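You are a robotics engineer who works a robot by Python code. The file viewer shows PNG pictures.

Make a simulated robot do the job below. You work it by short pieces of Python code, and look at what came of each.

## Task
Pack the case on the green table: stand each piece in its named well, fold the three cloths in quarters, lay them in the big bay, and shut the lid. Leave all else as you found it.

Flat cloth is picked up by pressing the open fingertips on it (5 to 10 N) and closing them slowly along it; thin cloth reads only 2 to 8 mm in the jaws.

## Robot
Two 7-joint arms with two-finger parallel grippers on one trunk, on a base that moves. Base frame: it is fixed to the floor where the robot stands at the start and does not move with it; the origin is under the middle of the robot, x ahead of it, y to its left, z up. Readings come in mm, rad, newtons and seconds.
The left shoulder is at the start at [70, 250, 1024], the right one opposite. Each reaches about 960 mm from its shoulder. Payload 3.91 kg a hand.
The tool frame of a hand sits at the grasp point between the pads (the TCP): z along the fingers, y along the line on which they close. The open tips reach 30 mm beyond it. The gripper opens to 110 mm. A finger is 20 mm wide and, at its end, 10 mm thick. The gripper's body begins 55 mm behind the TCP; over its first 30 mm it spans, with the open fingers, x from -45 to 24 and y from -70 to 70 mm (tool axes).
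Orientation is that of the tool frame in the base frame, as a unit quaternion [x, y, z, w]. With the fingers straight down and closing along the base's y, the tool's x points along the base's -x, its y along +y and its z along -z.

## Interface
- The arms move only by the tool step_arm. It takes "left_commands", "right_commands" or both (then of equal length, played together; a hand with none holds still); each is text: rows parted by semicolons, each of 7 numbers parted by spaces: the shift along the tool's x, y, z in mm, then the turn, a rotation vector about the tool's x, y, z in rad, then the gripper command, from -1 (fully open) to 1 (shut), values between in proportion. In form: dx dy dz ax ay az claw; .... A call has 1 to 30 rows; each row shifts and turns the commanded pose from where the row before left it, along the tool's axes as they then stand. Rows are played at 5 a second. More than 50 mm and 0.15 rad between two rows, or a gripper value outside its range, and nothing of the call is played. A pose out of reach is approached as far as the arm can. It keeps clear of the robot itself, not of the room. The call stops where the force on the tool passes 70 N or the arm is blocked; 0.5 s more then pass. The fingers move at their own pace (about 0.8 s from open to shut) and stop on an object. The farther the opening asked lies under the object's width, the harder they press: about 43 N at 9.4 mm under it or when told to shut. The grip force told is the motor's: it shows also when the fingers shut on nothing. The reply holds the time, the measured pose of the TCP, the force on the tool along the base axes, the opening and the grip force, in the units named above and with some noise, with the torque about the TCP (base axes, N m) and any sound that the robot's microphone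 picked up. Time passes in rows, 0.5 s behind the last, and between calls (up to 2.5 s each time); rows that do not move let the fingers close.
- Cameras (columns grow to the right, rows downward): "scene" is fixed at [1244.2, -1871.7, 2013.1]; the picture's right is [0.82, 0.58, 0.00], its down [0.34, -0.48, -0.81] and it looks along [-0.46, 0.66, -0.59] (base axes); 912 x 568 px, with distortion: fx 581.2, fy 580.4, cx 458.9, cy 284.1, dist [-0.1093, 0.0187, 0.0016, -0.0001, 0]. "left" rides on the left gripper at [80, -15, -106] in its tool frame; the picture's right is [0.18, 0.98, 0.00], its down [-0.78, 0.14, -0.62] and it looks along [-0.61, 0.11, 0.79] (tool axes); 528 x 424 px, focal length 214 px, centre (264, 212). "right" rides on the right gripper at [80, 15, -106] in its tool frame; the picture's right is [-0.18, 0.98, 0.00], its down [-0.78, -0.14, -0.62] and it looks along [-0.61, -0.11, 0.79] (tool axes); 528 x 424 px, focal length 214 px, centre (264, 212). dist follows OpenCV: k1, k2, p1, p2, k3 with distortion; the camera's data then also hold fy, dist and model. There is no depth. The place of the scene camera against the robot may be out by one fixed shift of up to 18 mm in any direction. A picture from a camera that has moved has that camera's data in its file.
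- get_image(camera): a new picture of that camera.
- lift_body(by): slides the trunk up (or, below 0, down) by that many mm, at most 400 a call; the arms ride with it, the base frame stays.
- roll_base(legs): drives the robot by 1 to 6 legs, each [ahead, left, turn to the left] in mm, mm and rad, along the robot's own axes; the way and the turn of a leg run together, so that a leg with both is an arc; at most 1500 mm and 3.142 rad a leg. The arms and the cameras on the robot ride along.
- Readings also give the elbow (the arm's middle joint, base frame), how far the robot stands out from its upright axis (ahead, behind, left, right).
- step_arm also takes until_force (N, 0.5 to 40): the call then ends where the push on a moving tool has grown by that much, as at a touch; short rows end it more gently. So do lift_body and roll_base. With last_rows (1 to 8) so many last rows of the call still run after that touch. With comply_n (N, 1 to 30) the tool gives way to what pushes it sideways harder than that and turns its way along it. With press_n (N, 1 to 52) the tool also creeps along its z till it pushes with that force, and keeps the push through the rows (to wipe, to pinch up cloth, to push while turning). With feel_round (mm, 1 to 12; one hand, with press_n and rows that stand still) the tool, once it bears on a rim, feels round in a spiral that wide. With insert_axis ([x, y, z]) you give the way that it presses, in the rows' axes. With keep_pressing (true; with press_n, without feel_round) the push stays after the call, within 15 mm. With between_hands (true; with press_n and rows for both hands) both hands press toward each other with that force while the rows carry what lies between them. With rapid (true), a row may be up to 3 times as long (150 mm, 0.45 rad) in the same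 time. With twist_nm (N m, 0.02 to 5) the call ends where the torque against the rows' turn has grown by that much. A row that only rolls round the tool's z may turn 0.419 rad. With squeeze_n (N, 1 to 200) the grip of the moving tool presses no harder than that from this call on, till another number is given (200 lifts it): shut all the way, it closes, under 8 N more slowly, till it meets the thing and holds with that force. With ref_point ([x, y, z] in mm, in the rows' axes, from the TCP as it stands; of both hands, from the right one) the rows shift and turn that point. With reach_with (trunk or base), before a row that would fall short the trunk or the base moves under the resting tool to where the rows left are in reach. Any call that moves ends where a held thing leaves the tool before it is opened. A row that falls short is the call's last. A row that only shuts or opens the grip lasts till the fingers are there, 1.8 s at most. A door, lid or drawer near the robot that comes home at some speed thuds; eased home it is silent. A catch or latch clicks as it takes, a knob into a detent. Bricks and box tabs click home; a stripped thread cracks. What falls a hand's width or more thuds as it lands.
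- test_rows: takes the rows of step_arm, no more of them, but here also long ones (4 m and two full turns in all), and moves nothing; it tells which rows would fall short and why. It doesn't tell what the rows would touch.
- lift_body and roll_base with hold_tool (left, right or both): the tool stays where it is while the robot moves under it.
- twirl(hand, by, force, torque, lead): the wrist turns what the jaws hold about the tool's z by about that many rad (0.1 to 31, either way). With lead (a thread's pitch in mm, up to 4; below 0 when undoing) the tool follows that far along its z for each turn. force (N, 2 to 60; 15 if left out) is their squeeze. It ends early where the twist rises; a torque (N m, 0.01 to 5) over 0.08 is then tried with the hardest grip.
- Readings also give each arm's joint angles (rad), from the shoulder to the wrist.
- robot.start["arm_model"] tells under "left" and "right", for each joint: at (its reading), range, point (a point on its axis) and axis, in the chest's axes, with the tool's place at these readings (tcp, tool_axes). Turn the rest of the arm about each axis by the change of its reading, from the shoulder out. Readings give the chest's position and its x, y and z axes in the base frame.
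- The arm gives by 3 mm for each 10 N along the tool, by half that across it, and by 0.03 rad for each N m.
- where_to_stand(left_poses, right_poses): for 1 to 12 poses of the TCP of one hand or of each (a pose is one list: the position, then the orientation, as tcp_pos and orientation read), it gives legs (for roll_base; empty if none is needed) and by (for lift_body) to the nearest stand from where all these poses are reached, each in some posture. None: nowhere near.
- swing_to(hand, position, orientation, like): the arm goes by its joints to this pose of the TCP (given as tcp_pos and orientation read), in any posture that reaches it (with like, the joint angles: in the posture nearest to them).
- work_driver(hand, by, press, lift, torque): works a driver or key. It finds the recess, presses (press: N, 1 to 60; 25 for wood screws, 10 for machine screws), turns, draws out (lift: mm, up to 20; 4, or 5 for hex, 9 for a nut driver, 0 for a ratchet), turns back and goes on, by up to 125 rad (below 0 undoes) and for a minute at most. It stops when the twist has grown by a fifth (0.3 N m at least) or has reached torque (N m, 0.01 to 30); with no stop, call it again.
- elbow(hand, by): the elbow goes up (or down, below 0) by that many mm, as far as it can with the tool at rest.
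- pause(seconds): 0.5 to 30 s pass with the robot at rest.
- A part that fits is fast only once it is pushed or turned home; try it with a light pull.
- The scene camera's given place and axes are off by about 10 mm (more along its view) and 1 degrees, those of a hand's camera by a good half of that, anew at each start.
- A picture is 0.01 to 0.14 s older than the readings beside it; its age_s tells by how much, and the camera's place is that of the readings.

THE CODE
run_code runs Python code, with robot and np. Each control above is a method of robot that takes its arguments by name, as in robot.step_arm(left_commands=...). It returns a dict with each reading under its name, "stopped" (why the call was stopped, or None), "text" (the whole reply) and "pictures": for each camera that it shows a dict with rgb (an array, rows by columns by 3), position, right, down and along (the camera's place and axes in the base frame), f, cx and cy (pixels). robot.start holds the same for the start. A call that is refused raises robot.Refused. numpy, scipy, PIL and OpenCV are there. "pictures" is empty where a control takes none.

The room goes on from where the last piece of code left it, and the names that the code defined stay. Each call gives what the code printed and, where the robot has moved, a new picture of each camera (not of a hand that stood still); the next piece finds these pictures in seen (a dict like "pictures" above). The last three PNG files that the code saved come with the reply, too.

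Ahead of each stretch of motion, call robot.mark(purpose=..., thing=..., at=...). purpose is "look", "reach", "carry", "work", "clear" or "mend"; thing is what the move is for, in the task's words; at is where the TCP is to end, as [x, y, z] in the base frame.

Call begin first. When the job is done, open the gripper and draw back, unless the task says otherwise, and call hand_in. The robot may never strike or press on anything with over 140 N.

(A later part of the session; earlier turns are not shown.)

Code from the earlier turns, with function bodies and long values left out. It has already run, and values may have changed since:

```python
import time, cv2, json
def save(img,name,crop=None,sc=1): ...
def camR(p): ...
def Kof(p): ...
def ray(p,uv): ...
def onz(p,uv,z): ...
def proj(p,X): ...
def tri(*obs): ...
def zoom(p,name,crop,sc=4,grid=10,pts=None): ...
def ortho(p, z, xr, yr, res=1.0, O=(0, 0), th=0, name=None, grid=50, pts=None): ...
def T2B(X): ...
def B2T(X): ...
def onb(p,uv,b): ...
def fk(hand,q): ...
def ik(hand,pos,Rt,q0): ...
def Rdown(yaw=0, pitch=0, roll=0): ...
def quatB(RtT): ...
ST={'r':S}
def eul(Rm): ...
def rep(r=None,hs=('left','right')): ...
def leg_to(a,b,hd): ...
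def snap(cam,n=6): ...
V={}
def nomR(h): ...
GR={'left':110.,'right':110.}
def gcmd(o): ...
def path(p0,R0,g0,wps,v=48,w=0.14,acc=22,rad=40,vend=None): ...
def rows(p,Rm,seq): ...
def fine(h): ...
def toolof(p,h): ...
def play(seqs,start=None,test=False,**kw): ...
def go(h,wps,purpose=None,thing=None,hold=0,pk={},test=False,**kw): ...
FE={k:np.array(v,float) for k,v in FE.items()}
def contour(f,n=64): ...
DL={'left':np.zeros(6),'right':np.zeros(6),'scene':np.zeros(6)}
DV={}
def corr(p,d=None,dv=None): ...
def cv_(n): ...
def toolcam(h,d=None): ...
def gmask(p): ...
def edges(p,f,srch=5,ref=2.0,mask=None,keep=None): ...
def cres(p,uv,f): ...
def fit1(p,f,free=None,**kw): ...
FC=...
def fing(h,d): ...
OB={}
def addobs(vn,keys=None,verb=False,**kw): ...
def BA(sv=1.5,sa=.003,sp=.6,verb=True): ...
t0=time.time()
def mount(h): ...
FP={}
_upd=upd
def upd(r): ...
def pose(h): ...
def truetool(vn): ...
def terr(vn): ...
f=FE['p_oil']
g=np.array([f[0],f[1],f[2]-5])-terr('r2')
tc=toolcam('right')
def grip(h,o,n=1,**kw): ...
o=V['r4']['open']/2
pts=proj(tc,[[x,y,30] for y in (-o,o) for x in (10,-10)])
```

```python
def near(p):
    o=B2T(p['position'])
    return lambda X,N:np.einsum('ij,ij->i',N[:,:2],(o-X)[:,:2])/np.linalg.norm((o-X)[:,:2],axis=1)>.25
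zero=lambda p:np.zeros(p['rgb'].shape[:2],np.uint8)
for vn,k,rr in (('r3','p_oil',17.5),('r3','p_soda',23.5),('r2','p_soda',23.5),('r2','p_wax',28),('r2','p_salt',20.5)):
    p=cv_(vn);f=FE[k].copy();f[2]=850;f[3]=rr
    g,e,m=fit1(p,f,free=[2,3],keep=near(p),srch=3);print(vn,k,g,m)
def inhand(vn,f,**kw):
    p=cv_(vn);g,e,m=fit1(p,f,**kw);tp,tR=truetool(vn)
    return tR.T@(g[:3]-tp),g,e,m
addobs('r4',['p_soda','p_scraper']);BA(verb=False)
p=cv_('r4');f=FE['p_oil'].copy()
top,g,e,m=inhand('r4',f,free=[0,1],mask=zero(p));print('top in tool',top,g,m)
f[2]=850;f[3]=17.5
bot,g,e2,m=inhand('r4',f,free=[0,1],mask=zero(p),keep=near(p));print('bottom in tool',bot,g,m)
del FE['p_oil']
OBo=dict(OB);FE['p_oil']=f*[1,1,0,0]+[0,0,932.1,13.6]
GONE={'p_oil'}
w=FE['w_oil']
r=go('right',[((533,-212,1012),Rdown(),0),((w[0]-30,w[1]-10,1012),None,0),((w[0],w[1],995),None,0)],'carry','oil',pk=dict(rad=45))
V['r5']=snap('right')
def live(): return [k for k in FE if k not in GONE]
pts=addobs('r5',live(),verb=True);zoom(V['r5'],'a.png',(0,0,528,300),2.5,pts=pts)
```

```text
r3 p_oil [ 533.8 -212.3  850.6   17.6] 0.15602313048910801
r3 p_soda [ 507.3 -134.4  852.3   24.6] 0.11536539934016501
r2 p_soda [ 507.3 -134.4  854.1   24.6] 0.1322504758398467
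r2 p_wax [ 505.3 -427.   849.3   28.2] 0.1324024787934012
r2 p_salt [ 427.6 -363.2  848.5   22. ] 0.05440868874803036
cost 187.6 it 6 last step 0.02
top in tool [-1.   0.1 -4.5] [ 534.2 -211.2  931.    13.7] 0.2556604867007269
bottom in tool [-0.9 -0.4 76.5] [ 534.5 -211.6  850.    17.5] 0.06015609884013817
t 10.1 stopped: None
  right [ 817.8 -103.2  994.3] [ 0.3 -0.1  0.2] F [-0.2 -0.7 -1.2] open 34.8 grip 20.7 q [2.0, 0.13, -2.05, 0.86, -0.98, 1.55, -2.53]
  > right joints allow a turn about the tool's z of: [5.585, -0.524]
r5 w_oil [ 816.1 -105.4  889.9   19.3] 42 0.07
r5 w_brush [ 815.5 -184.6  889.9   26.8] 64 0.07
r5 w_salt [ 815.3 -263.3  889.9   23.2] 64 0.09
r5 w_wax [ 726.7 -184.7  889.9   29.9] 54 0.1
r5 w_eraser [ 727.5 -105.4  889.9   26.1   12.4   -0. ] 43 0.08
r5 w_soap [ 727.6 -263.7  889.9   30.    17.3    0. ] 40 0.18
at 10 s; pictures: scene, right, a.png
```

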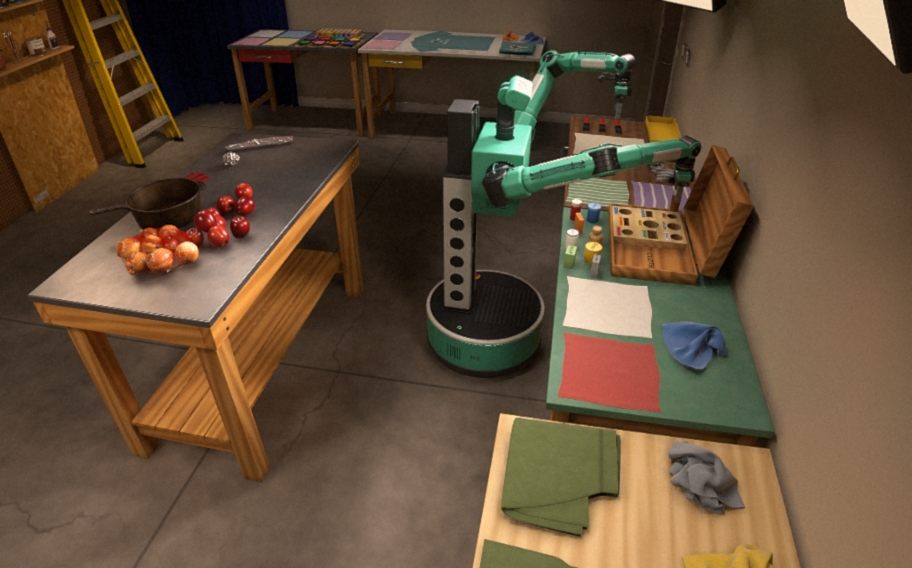

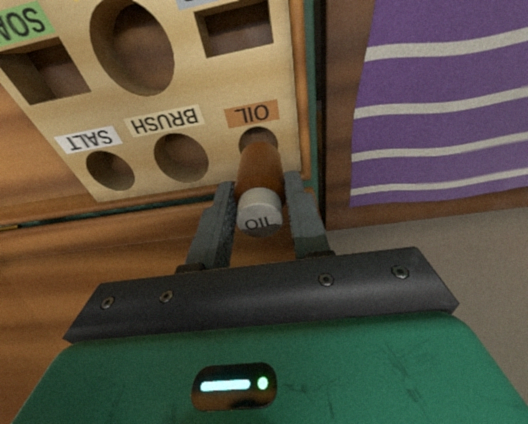

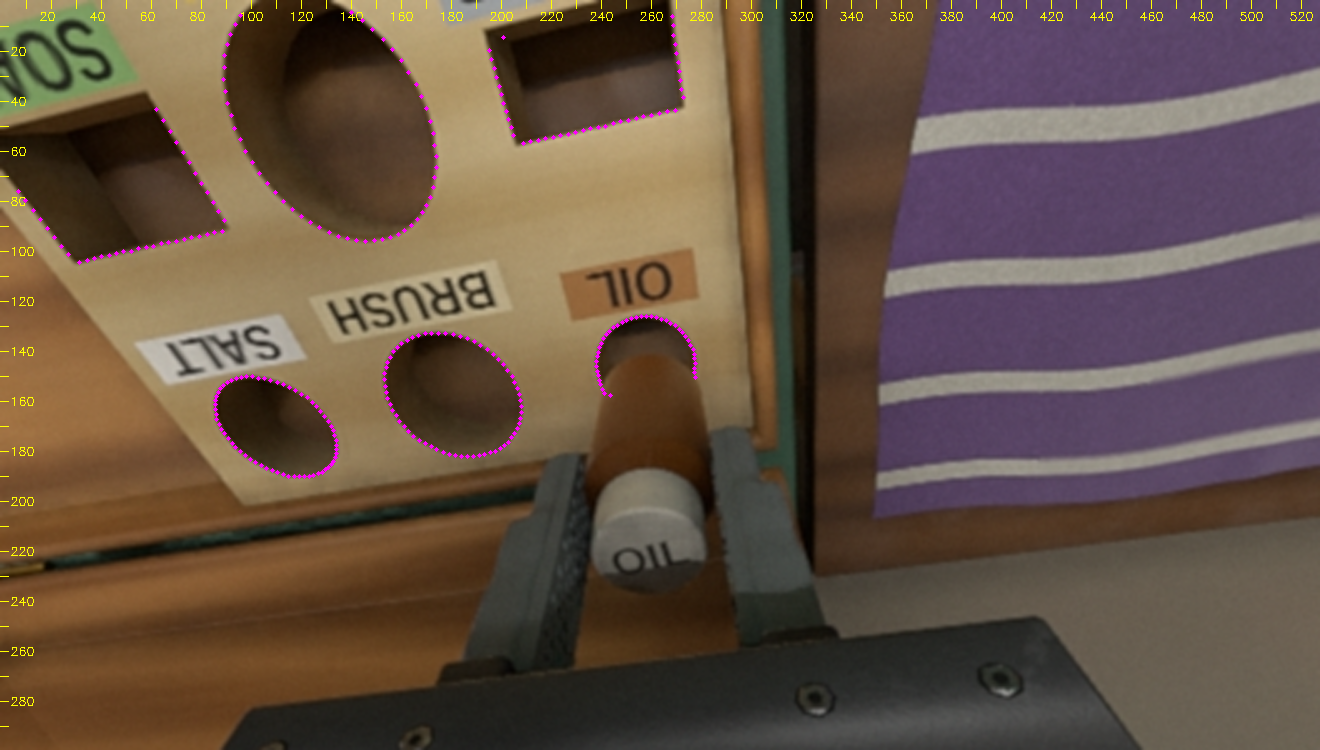

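```python
FP.clear();print(pose('right')[0],eul(pose('right')[1]))
V['r5']=snap('right');addobs('r5',live());BA(verb=False);print(terr('r5'),[ (k,FE[k]) for k in FE if k[0]=='w'])
def aim(vn,wk,bot,yaw=0):
    """told pose that puts the held piece's foot over the well"""
    tp,tR=truetool(vn);p,Rm=toolof(V[vn],V[vn]['cam']);w=FE[wk]
    Rt=Rdown(yaw);dR=Rt@tR.T
    want=w[:3]-Rt@bot
    print('foot now off the well by',tp+tR@bot-w[:3],'true tilt',eul(tR))
    return p+(want-tp),dR@Rm
tg,Rg=aim('r5','w_oil',bot);print(tg,eul(Rg))
r=go('right',[(tg+[0,0,10],Rg,0),(tg+[0,0,-42],None,0)],'carry','oil',pk=dict(v=6,acc=6,rad=4),until_force=5)
print(pose('right')[0]-tg)
```

```text
[ 817.8 -103.2  994.3] [ 0.3 -0.1  0.2]
cost 224.5 it 7 last step 0.82
[1.4 1.  1.5] [('w_oil', array([ 817.7, -104.1,  889.5,   18.8])), ('w_brush', array([ 817.7, -184.5,  889.6,   27. ])), ('w_salt', array([ 817.6, -264.2,  889.5,   23.4])), ('w_wax', array([ 728.3, -184.7,  889.6,   30.1])), ('w_soda', array([ 634. , -104.5,  889.6,   25.3])), ('w_vinegar', array([ 634.4, -265.4,  889.5,   20.7])), ('w_eraser', array([ 728.8, -104.5,  889.5,   26.4,   12.6,   -0. ])), ('w_soap', array([ 728.6, -264.7,  889.4,   30. ,   17.8,   -0.1])), ('w_scraper', array([ 634.4, -185.1,  889.5,   31. ,    9.7,   -0. ]))]
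foot now off the well by [ 2.3  1.8 29.8] true tilt [ 0.3 -0.1  0.2]
[ 815.4 -104.7  964.5] [-0. -0.  0.]
t 13.5 stopped: stopped in row 13 (right hand): the force on the tool changed by as much as was asked; the commanded pose now lies on the row's line, as far along as the tool got
  right [ 816.  -104.7  933.3] [-0.3 -0.  -0.5] F [ 0.2 -1.8  1. ] open 34.8 grip 20.8 q [1.94, 0.16, -2.06, 0.94, -1.03, 1.46, -2.48]
  > right joints allow a turn about the tool's z of: [5.585, -0.524]
  > stopped in row 13 (right hand): the force on the tool changed by as much as was asked; the commanded pose now lies on the row's line, as far along as the tool got
[  0.6   0.  -31.2]
at 13 s; pictures: scene, right
```

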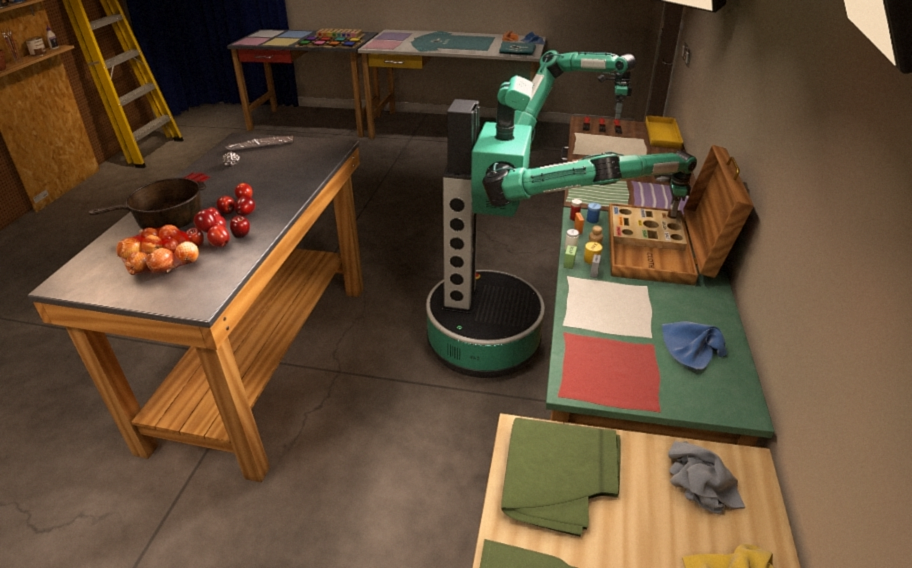

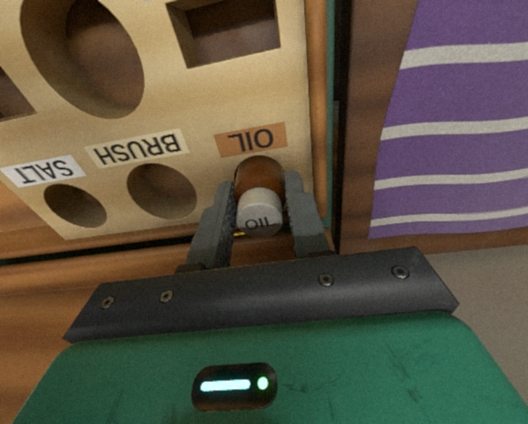

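```python
V['r6']=snap('right');addobs('r6',['w_brush','w_salt','w_wax','w_eraser']);BA(verb=False)
X,e=tri((cv_('r3'),(90.5,205.5)),(cv_('r2'),(168.5,151)),(cv_('r0'),(298.3,181.5)),(cv_('s0'),(596.7,228.5)));print('knob centre',B2T(X),e)
def rings(c,prof): return T2B(np.concatenate([contour(np.array([c[0],c[1],z,r]),48)[0] for z,r in prof]))
c=B2T(X)
prof=[(850,25),(875,25),(892,25),(c[2]-6,17),(c[2]+6,17)]
zoom(V['r3'],'a.png',(40,120,190,250),7,pts=proj(cv_('r3'),rings(c,prof)))
zoom(V['s0'],'b.png',(580,218,612,252),25,pts=proj(cv_('s0'),rings(c,prof)))
zoom(V['l0'],'c.png',(0,90,70,160),12,pts=proj(cv_('l0'),rings(c,prof)))
```

```text
cost 235.7 it 7 last step 1.15
knob centre [ 516.2 -318.4  917.3] [2.3, 0.5, 1.8, 1.0]
at 13 s; pictures: a.png, b.png, c.png
```

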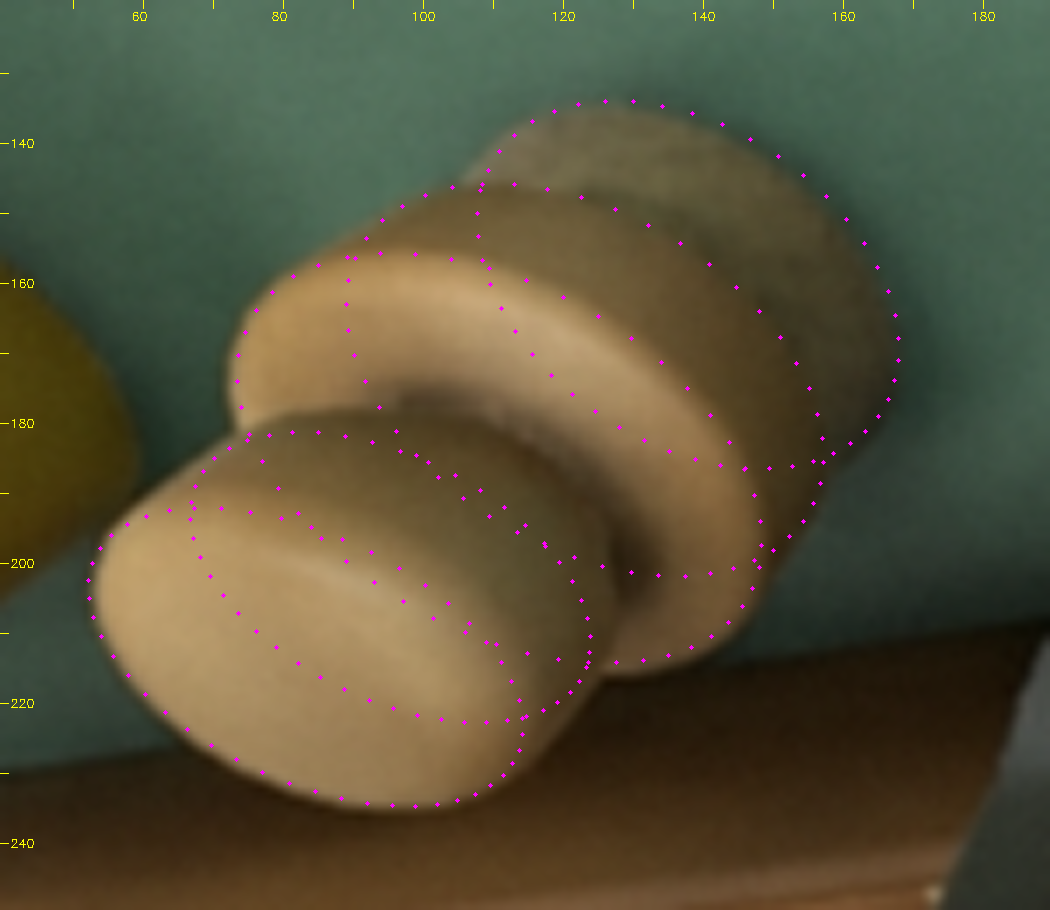

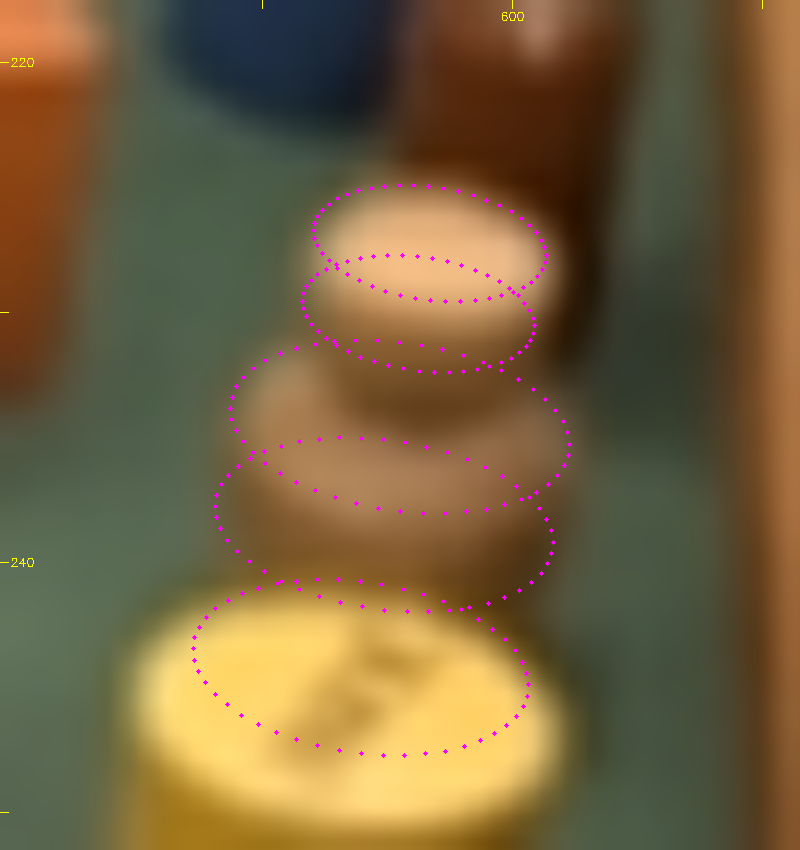

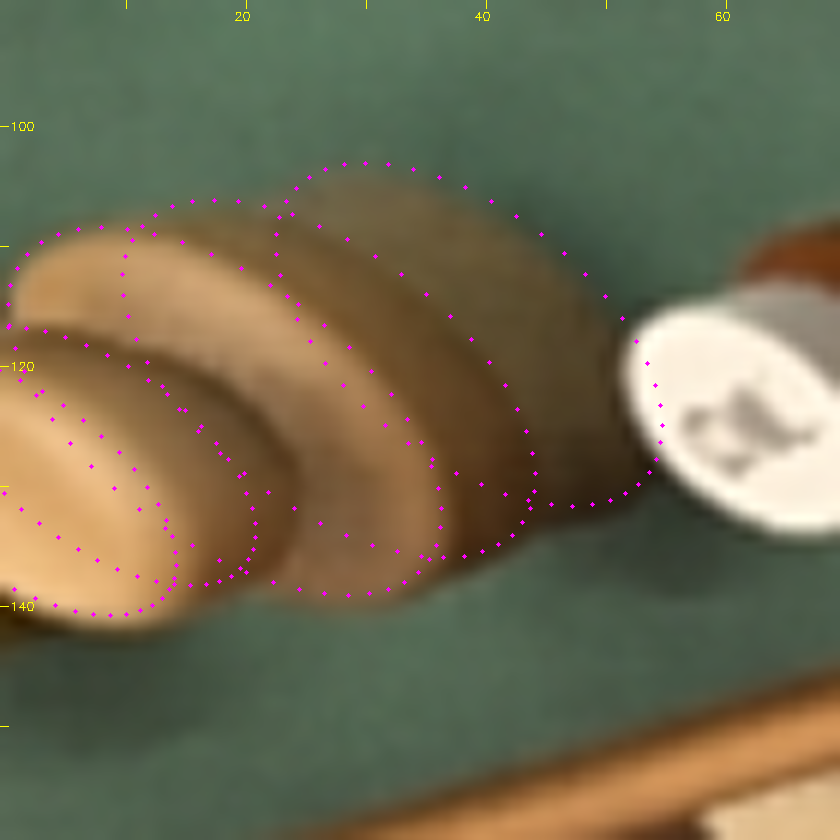

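```python
def terr_at(P,h='right'):
    vs=[v for v in DV if V[v]['cam']==h and V[v].get('stand',1)==ST.get('stand',1) and v not in('r0','l0')]
    X=np.array([toolof(V[v],h)[0] for v in vs]);E=np.array([terr(v) for v in vs]);w=1/(np.linalg.norm(X-P,axis=1)+30)**3
    return w@E/w.sum()
def release_go(o_rel,nxt,name,o_nxt,yaw=0,zc=1000,thing0=None):
    p,Rm=pose('right')
    robot.mark(purpose='clear',thing=thing0,at=[float(x) for x in T2B([p[0],p[1],zc])])
    r=upd(robot.step_arm(right_commands='0 0 0 0 0 0 %.4f'%gcmd(o_rel)));GR['right']=o_rel
    p,Rm=pose('right');g=np.array(nxt,float);g=g-terr_at(g)
    return go('right',[((p[0],p[1],zc),Rm,o_rel),((g[0],g[1],zc),Rdown(yaw),o_nxt),(g,None,o_nxt)],'reach',name,pk=dict(rad=28))
r=release_go(48,(516.3,-318.4,931),'brush',54,zc=1005,thing0='oil')
```

```text
t 18.1 stopped: None
  right [ 516.1 -318.5  929. ] [-0.2 -0.1  0.2] F [-0.2 -0.6  0.1] open 53.8 grip 0.2 q [2.3, 1.08, -2.15, 2.17, -1.25, 1.46, -2.16]
  > right joints allow a turn about the tool's z of: [5.236, -0.873]
at 18 s; pictures: scene, right
```

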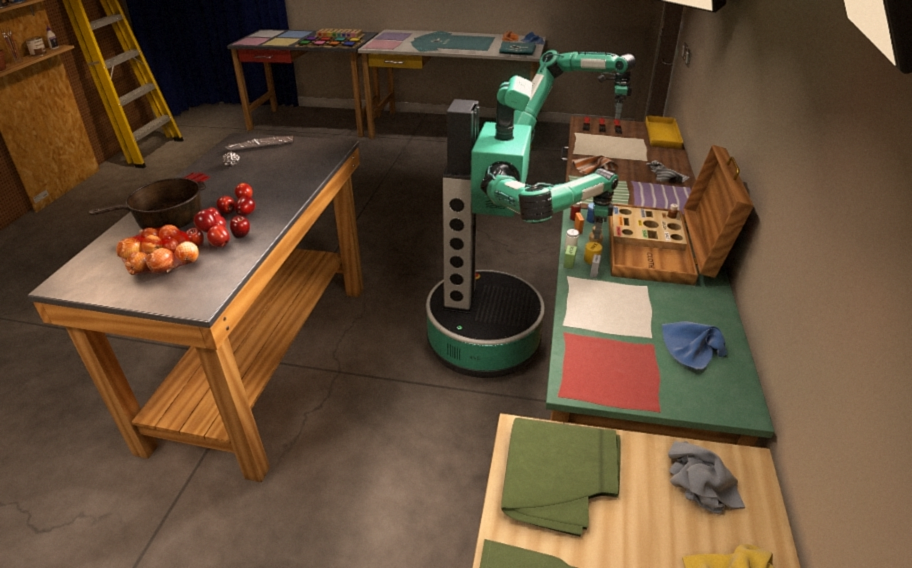

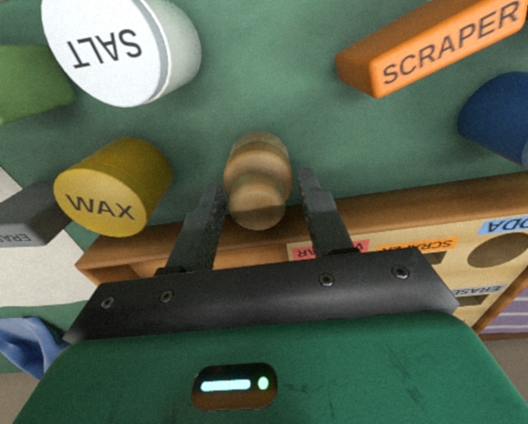

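```python
r=grip('right',0,squeeze_n=25)
V['r7']=snap('right');pts=addobs('r7',['p_salt','p_wax','p_scraper','p_eraser'],verb=True);BA(verb=False);print(terr('r7'))
p=cv_('r7')
bot,g,e,m=inhand('r7',[516.3,-318.4,850,24.3],free=[0,1,3],mask=zero(p),keep=near(p),srch=3);print('bottom',bot,g,m)
far=lambda p:(lambda X,N:np.einsum('ij,ij->i',N[:,:2],(B2T(p['position'])-X)[:,:2])/np.linalg.norm((B2T(p['position'])-X)[:,:2],axis=1)<.1)
top,g,e2,m=inhand('r7',[516.3,-318.4,923,17],free=[0,1,3],mask=zero(p),keep=far(p),srch=3);print('top',top,g,m)
zoom(V['r7'],'a.png',(195,115,325,250),8,pts=np.r_[e,e2])
```

```text
t 19.5 stopped: None
  right [ 516.  -318.8  929.5] [-0.   0.1  0.3] F [-0.3 -0.3  3. ] open 34.4 grip 25.7 q [2.3, 1.08, -2.14, 2.18, -1.25, 1.46, -2.17]
  > right joints allow a turn about the tool's z of: [5.236, -0.873]
r7 p_salt [ 427.3 -364.9  919.6   21.5] 45 0.09
r7 p_wax [ 505.6 -430.2  907.2   29.6] 64 0.12
r7 p_scraper [ 452.2 -225.5  912.    29.8    8.8   16.5] 49 0.14
r7 p_eraser [ 514.3 -514.7  912.    24.3   11.7   -7. ] 29 0.16
cost 255.0 it 7 last step 0.71
[ 0.9  1.6 -0.1]
bottom [-1.3 -0.5 79.4] [ 518.2 -317.1  850.    26.2] 0.15555827359743465
top [0.  0.2 6.4] [ 516.9 -316.9  923.    17.4] 0.22221975252006418
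at 20 s; pictures: scene, right, a.png
```

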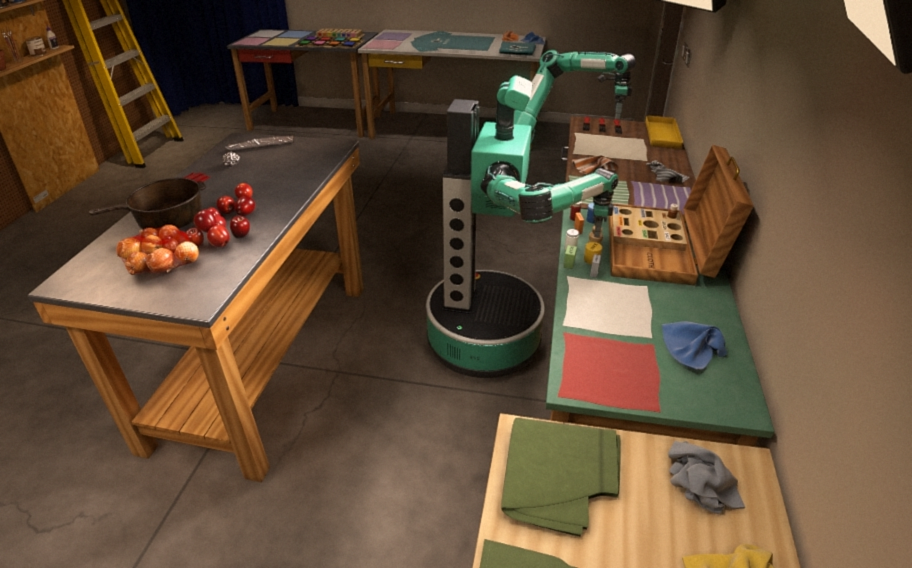

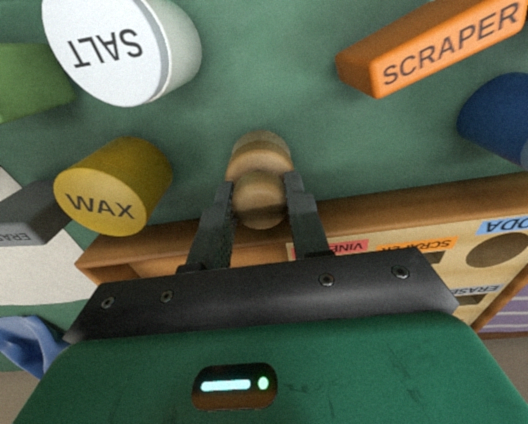

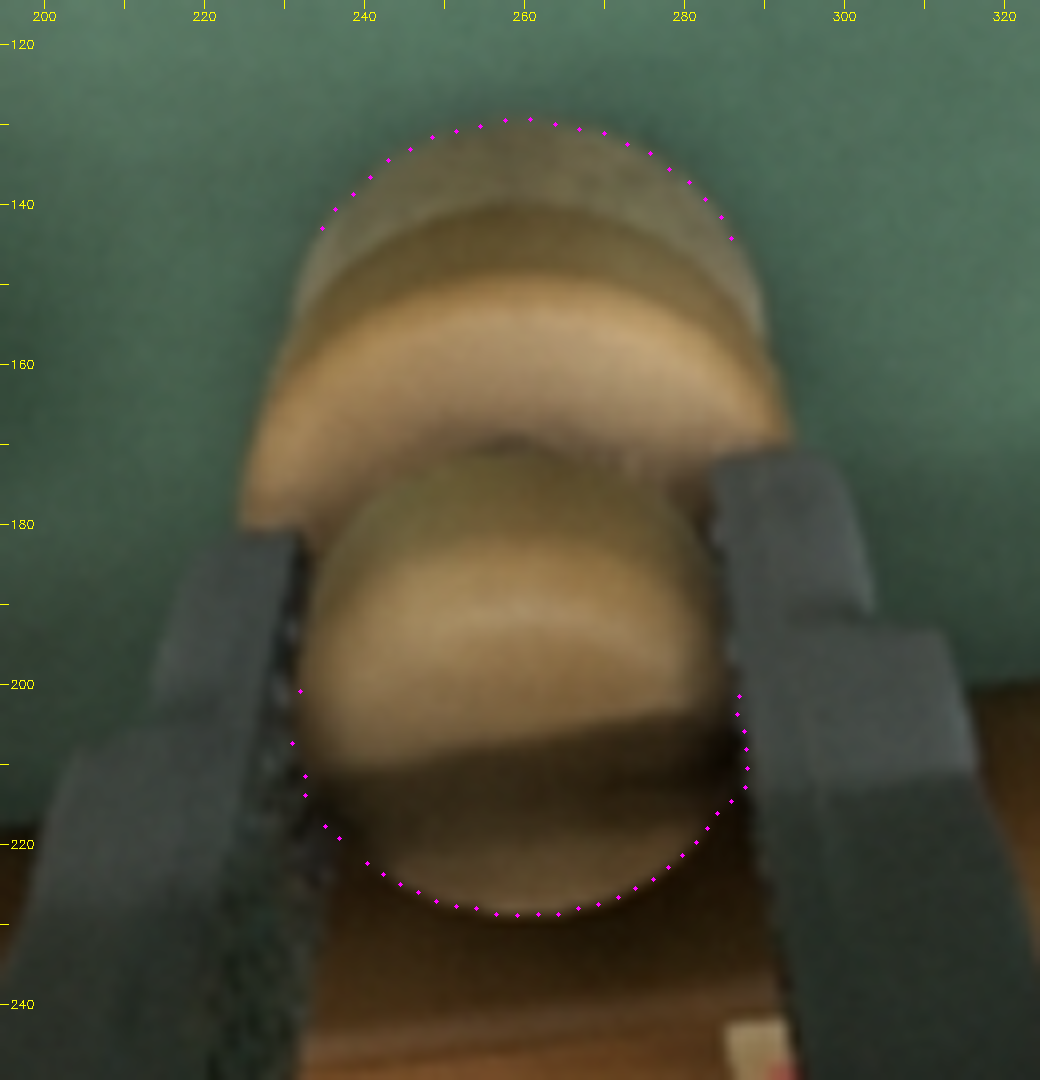

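```python
bot=np.array([-.2,-.3,79.4])
def carry(wk,bot,name,zb=928,hov=16,yaw=0):
    p,Rm=pose('right');w=FE[wk];Rt=Rdown(yaw);g=w[:3]+[0,0,hov]-Rt@bot;g=g-terr_at(g);zc=zb+bot[2]
    return go('right',[((p[0],p[1],zc),Rm,0),((g[0],g[1],zc),Rt,0),(g,None,0)],'carry',name,pk=dict(rad=30))
r=carry('w_brush',bot,'brush')
```

```text
t 22.8 stopped: None
  right [ 815.4 -185.3  983.4] [-0.1 -0.  -0. ] F [-0.4 -0.4 -0.3] open 34.4 grip 25.3 q [1.98, 0.31, -2.0, 0.98, -1.09, 1.56, -2.56]
  > right joints allow a turn about the tool's z of: [5.76, -0.349]
at 23 s; pictures: scene, right
```

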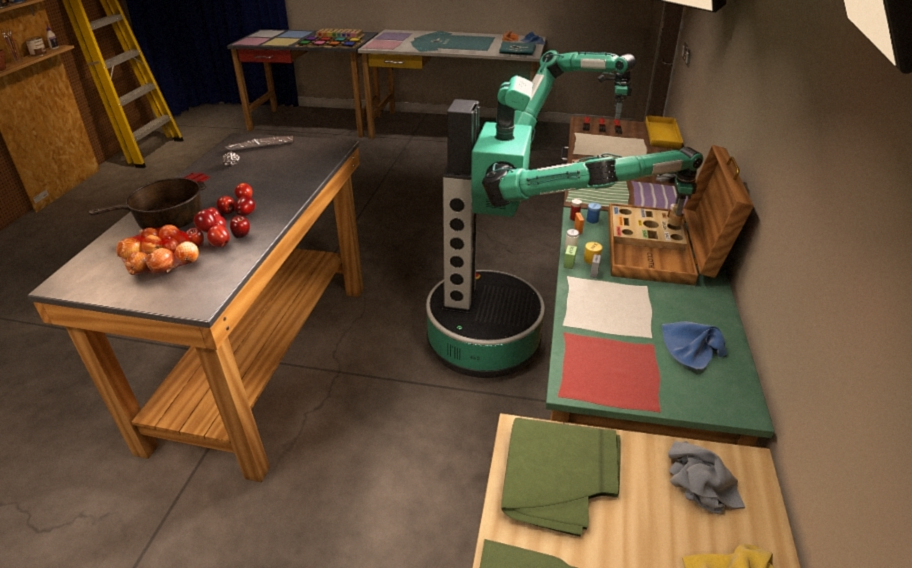

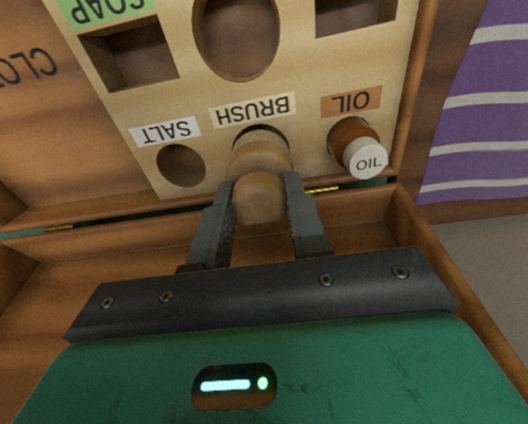

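```python
FP.clear();GONE|={'w_oil'}
V['r8']=snap('right');pts=addobs('r8',[k for k in live() if k!='w_brush'],verb=True);BA(verb=False);print(terr('r8'))
tg,Rg=aim('r8','w_brush',bot);print(tg,eul(Rg))
p=cv_('r8');tp,tR=truetool('r8');b=tp+tR@bot
zoom(V['r8'],'a.png',(160,80,360,250),6,pts=np.r_[proj(p,T2B(contour(FE['w_brush'])[0])),proj(p,T2B(contour(np.r_[b,25])[0]))])
```

```text
r8 w_salt [ 816.1 -265.3  889.9   23.4] 64 0.1
r8 w_wax [ 727.2 -185.9  890.    30.2] 41 0.1
r8 w_eraser [ 728.  -105.8  889.9   26.5   12.6    0.2] 32 0.07
r8 w_soap [ 726.7 -265.4  889.8   30.    17.8    0.1] 57 0.09
cost 262.6 it 7 last step 1.26
[1.5 1.  0.1]
foot now off the well by [-1.   0.1 14. ] true tilt [0. 0. 0.]
[ 816.4 -185.5  969.4] [-0.1 -0.1 -0. ]
at 23 s; pictures: a.png
```

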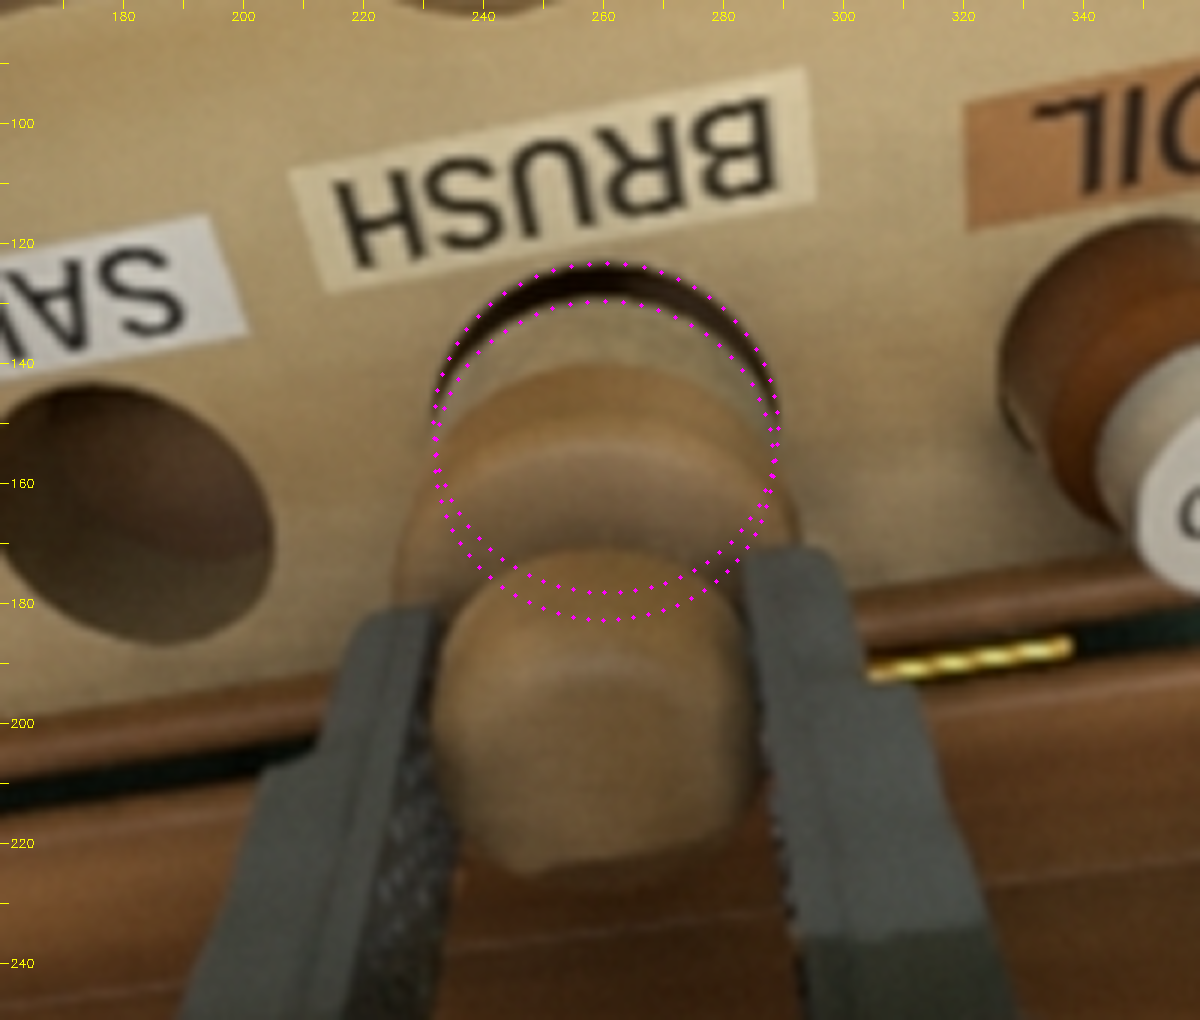

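```python
def insert(tg,Rg,name):
    p,Rm=pose('right');h=p[2]-tg[2]
    r=go('right',[(tg+[0,0,h*.5],Rg,0),(tg+[0,0,-37],None,0)],'carry',name,pk=dict(v=5,acc=5,rad=3),until_force=5)
    d=pose('right')[0]-tg;print('against the mouth of the well',d);return d[2]<-28
ok=insert(tg,Rg,'brush')
if ok:
    GONE|={'w_brush'};f=FE['p_salt'];print(f)
    r=release_go(48,(f[0],f[1],f[2]+8),'salt',62,zc=1000,thing0='brush')
```

```text
t 25.6 stopped: stopped in row 11 (right hand): the force on the tool changed by as much as was asked; the commanded pose now lies on the row's line, as far along as the tool got
  right [ 816.6 -184.8  936.9] [-0.1  0.  -0.1] F [ 0.2 -0.7  0.7] open 34.4 grip 25.2 q [1.94, 0.32, -2.03, 1.03, -1.1, 1.48, -2.54]
  > right joints allow a turn about the tool's z of: [5.76, -0.349]
  > stopped in row 11 (right hand): the force on the tool changed by as much as was asked; the commanded pose now lies on the row's line, as far along as the tool got
against the mouth of the well [  0.2   0.6 -32.5]
[ 428.4 -363.2  920.3   21.4]
t 29.9 stopped: None
  right [ 428.6 -364.8  928.1] [ 0.1 -0.3  0.4] F [-0.3 -0.5  0.2] open 60.2 grip 0.1 q [2.43, 1.38, -2.15, 2.39, -1.27, 1.64, -2.18]
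  > right joints allow a turn about the tool's z of: [5.236, -0.698]
at 30 s; pictures: scene, right
```

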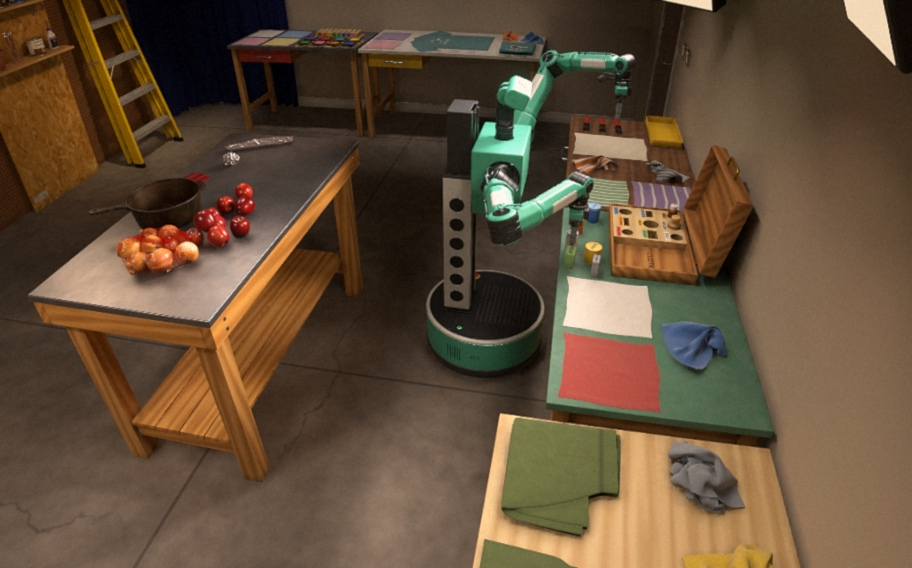

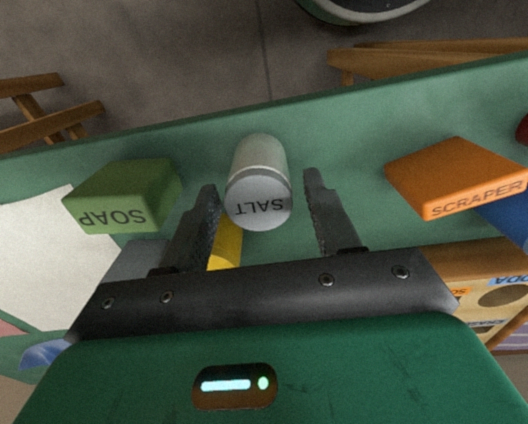

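```python
NV=[9]
def view(keys=None,ba=True,verb=False):
    FP.clear();n='r%d'%NV[0];NV[0]+=1;V[n]=snap('right');pts=addobs(n,keys or live(),verb=verb)
    if ba and pts is not None: BA(verb=False)
    if n not in DV: DV[n]=np.r_[T2B(terr_at(pose('right')[0])),0,0,0]
    print(n,'seen',[k for v,k in OB if v==n],'err',terr(n));return n
def take_round(k,rb,keys,sq=22):
    grip('right',0,squeeze_n=sq);GONE.add(k)
    n=view(keys);p=cv_(n);f=FE[k].copy()
    top,g,e,m=inhand(n,f,free=[0,1],mask=zero(p),srch=4);print('top',top,g,m)
    f[2]=849.5;f[3]=rb or ST['r']['right_opening']/2+.2
    bot,g,e2,m=inhand(n,f,free=[0,1],mask=zero(p),keep=near(p),srch=4);print('bottom',bot,g,m)
    zoom(V[n],'a.png',(195,105,325,250),6,pts=np.r_[e,e2]);return top,bot
top,bot=take_round('p_salt',None,['p_soap','p_scraper'])
print(ST['r']['right_elbow'])
if np.linalg.norm((top-bot)[:2])<1.5:
    r=carry('w_salt',bot,'salt',zb=935)
```

```text
t 31.2 stopped: None
  right [ 428.1 -364.5  928.8] [ 0.1 -0.2 -0.1] F [-0.2 -2.1  3. ] open 44.1 grip 20.7 q [2.43, 1.38, -2.15, 2.39, -1.28, 1.64, -2.17]
  > right joints allow a turn about the tool's z of: [5.236, -0.698]
cost 272.1 it 5 last step 0.03
r9 seen ['p_soap', 'p_scraper'] err [ 1.   2.2 -0.2]
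top [ 1.  -0.   8.2] [ 428.2 -362.3  920.4   21.4] 0.15778846275957528
bottom [ 0.4  0.2 79.1] [ 428.6 -362.2  849.5   22.2] 0.12637016500614914
[456.0, -513.9, 1088.0]
t 34.1 stopped: None
  right [ 817.7 -264.4  985.1] [0.2 0.1 0.3] F [-0.4 -0.6 -1.3] open 44.1 grip 20.4 q [2.0, 0.42, -2.03, 1.0, -1.1, 1.56, -2.67]
  > right joints allow a turn about the tool's z of: [5.76, -0.349]
at 34 s; pictures: scene, right, a.png
```

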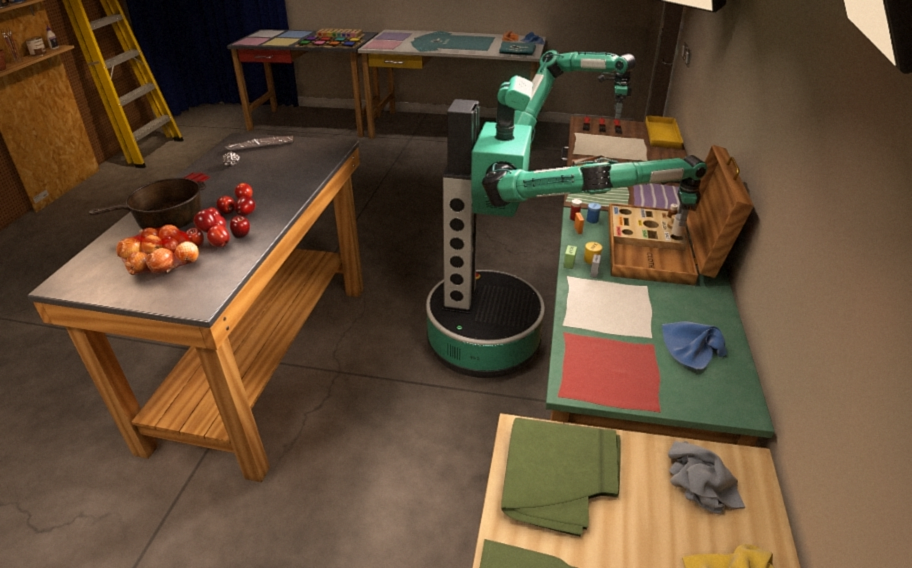

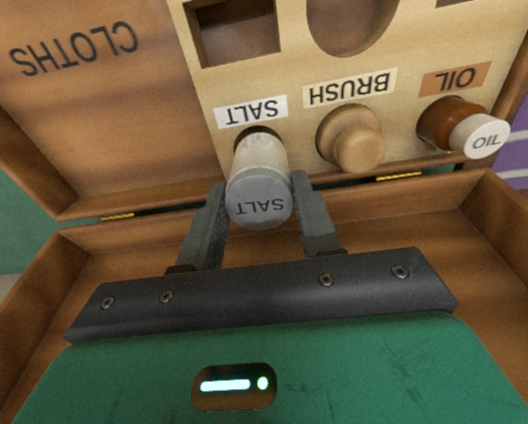

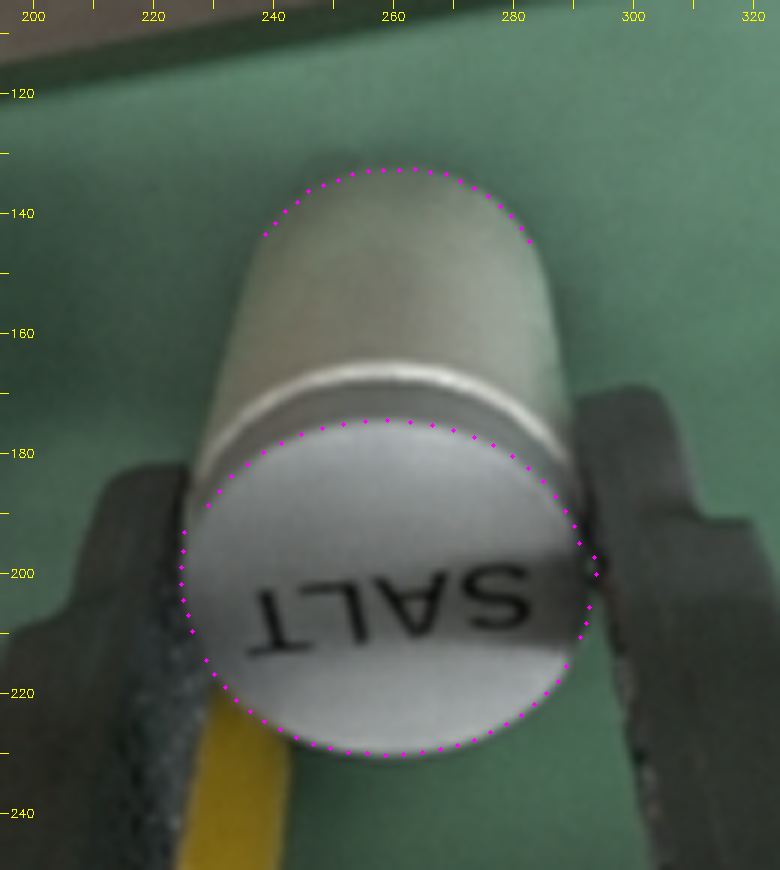

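```python
def check(wk,bot,rb,keys):
    n=view(keys);p=cv_(n);tp,tR=truetool(n);b=tp+tR@bot
    gw,e,m=fit1(p,FE[wk],free=[0,1],keep=near(p),mask=zero(p),srch=1.5,ref=1.5);print('rim by this picture, off the model by',gw[:2]-FE[wk][:2],m)
    gb,e2,m=fit1(p,np.r_[b,rb],free=[0,1],keep=near(p),mask=zero(p),srch=1.5,ref=1.5);print('foot by this picture, off the model by',gb[:2]-b[:2],m)
    zoom(V[n],'a.png',(190,95,330,240),7,pts=np.r_[proj(p,T2B(contour(FE[wk])[0])),proj(p,T2B(contour(np.r_[b,rb])[0]))])
    return aim(n,wk,bot)
tg,Rg=check('w_salt',bot,22.2,['w_soap','w_wax']);print(tg)
```

```text
cost 274.2 it 7 last step 0.48
r10 seen ['w_soap'] err [ 0.9  0.9 -0.6]
rim by this picture, off the model by [-0.4 -0.3] 0.08425407527289343
foot by this picture, off the model by [-0.7 -0.4] 0.0640873502799808
foot now off the well by [ 0.5  1.9 15.2] true tilt [0.2 0.1 0.3]
[ 817.4 -265.9  969.9]
at 34 s; pictures: a.png
```

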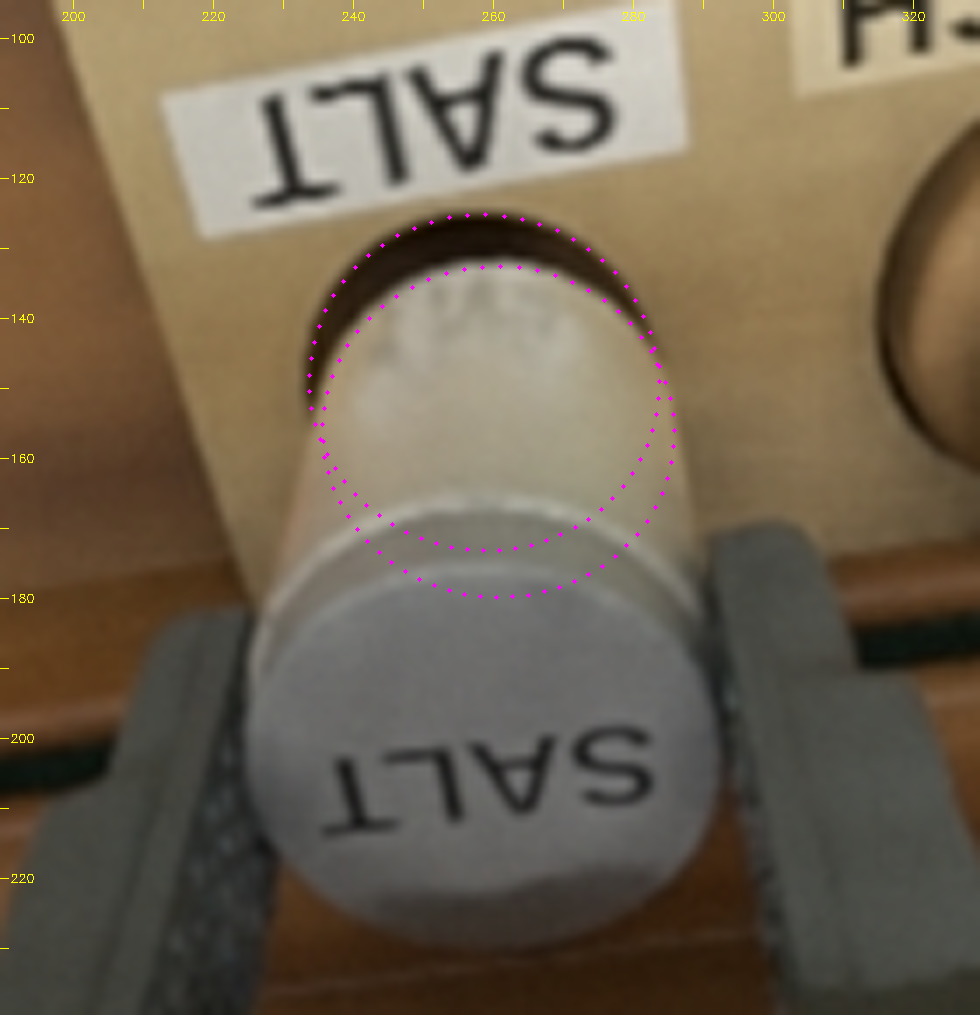

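```python
ok=insert(tg,Rg,'salt')
f=FE['p_eraser'];print(f,FE['p_wax'],FE['p_soap'])
p,Rm=pose('right')
go('right',[((p[0],p[1],1000),Rm,0),((f[0],f[1],1000),Rdown(f[5]),0),((f[0],f[1],f[2]+9),None,0)],test=True)
```

```text
t 37.1 stopped: stopped in row 11 (right hand): the force on the tool changed by as much as was asked; the commanded pose now lies on the row's line, as far along as the tool got
  right [ 817.3 -266.5  936.5] [-0.3 -0.  -0.1] F [ 0.  -0.9  0.2] open 44.1 grip 19.9 q [1.94, 0.45, -2.04, 1.05, -1.13, 1.49, -2.64]
  > right joints allow a turn about the tool's z of: [5.76, -0.349]
  > stopped in row 11 (right hand): the force on the tool changed by as much as was asked; the commanded pose now lies on the row's line, as far along as the tool got
against the mouth of the well [ -0.1  -0.6 -33.3]
[ 514.9 -511.6  913.    24.2   11.7   -7.5] [ 506.1 -427.7  908.2   29.4] [ 426.8 -469.4  908.4   28.5   16.5   -7.1]
every row is in reach
at 37 s; pictures: scene, right
```

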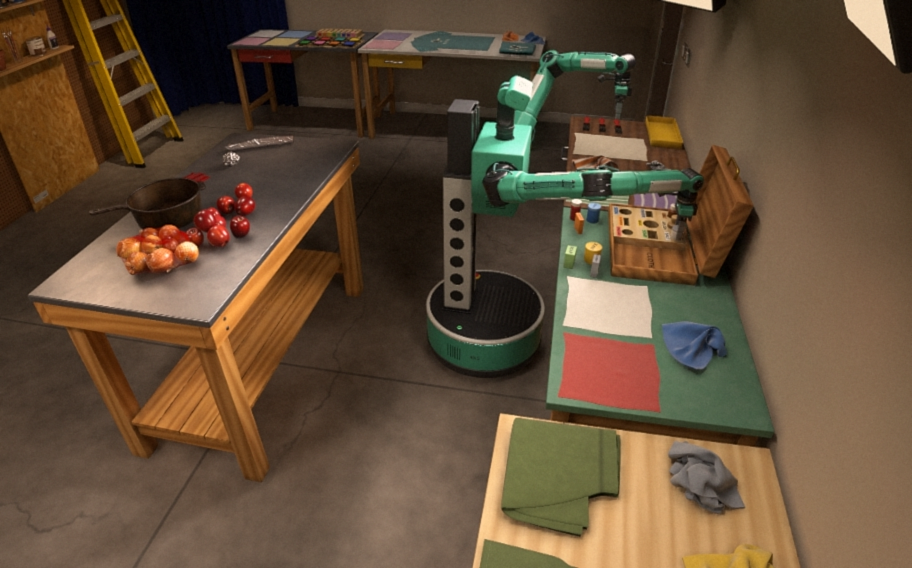

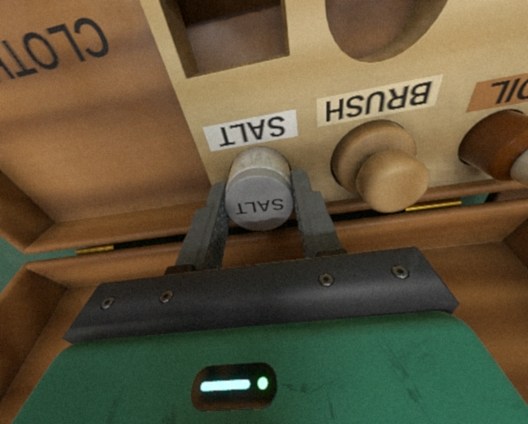

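```python
GONE|={'w_salt'};f=FE['p_eraser']
r=release_go(56,(f[0],f[1],f[2]+9),'eraser',68,yaw=f[5],zc=995,thing0='salt')
print(B2T(ST['r']['right_elbow']))
```

```text
t 41.9 stopped: None
  right [ 514.9 -512.7  921.8] [-7.4  0.1  0.1] F [-0.3 -0.7  0. ] open 68.0 grip 0.0 q [2.33, 1.48, -2.13, 1.97, -1.43, 1.72, -2.53]
  > right joints allow a turn about the tool's z of: [5.411, -0.349]
[ 178.8 -664.  1053.9]
at 42 s; pictures: scene, right
```

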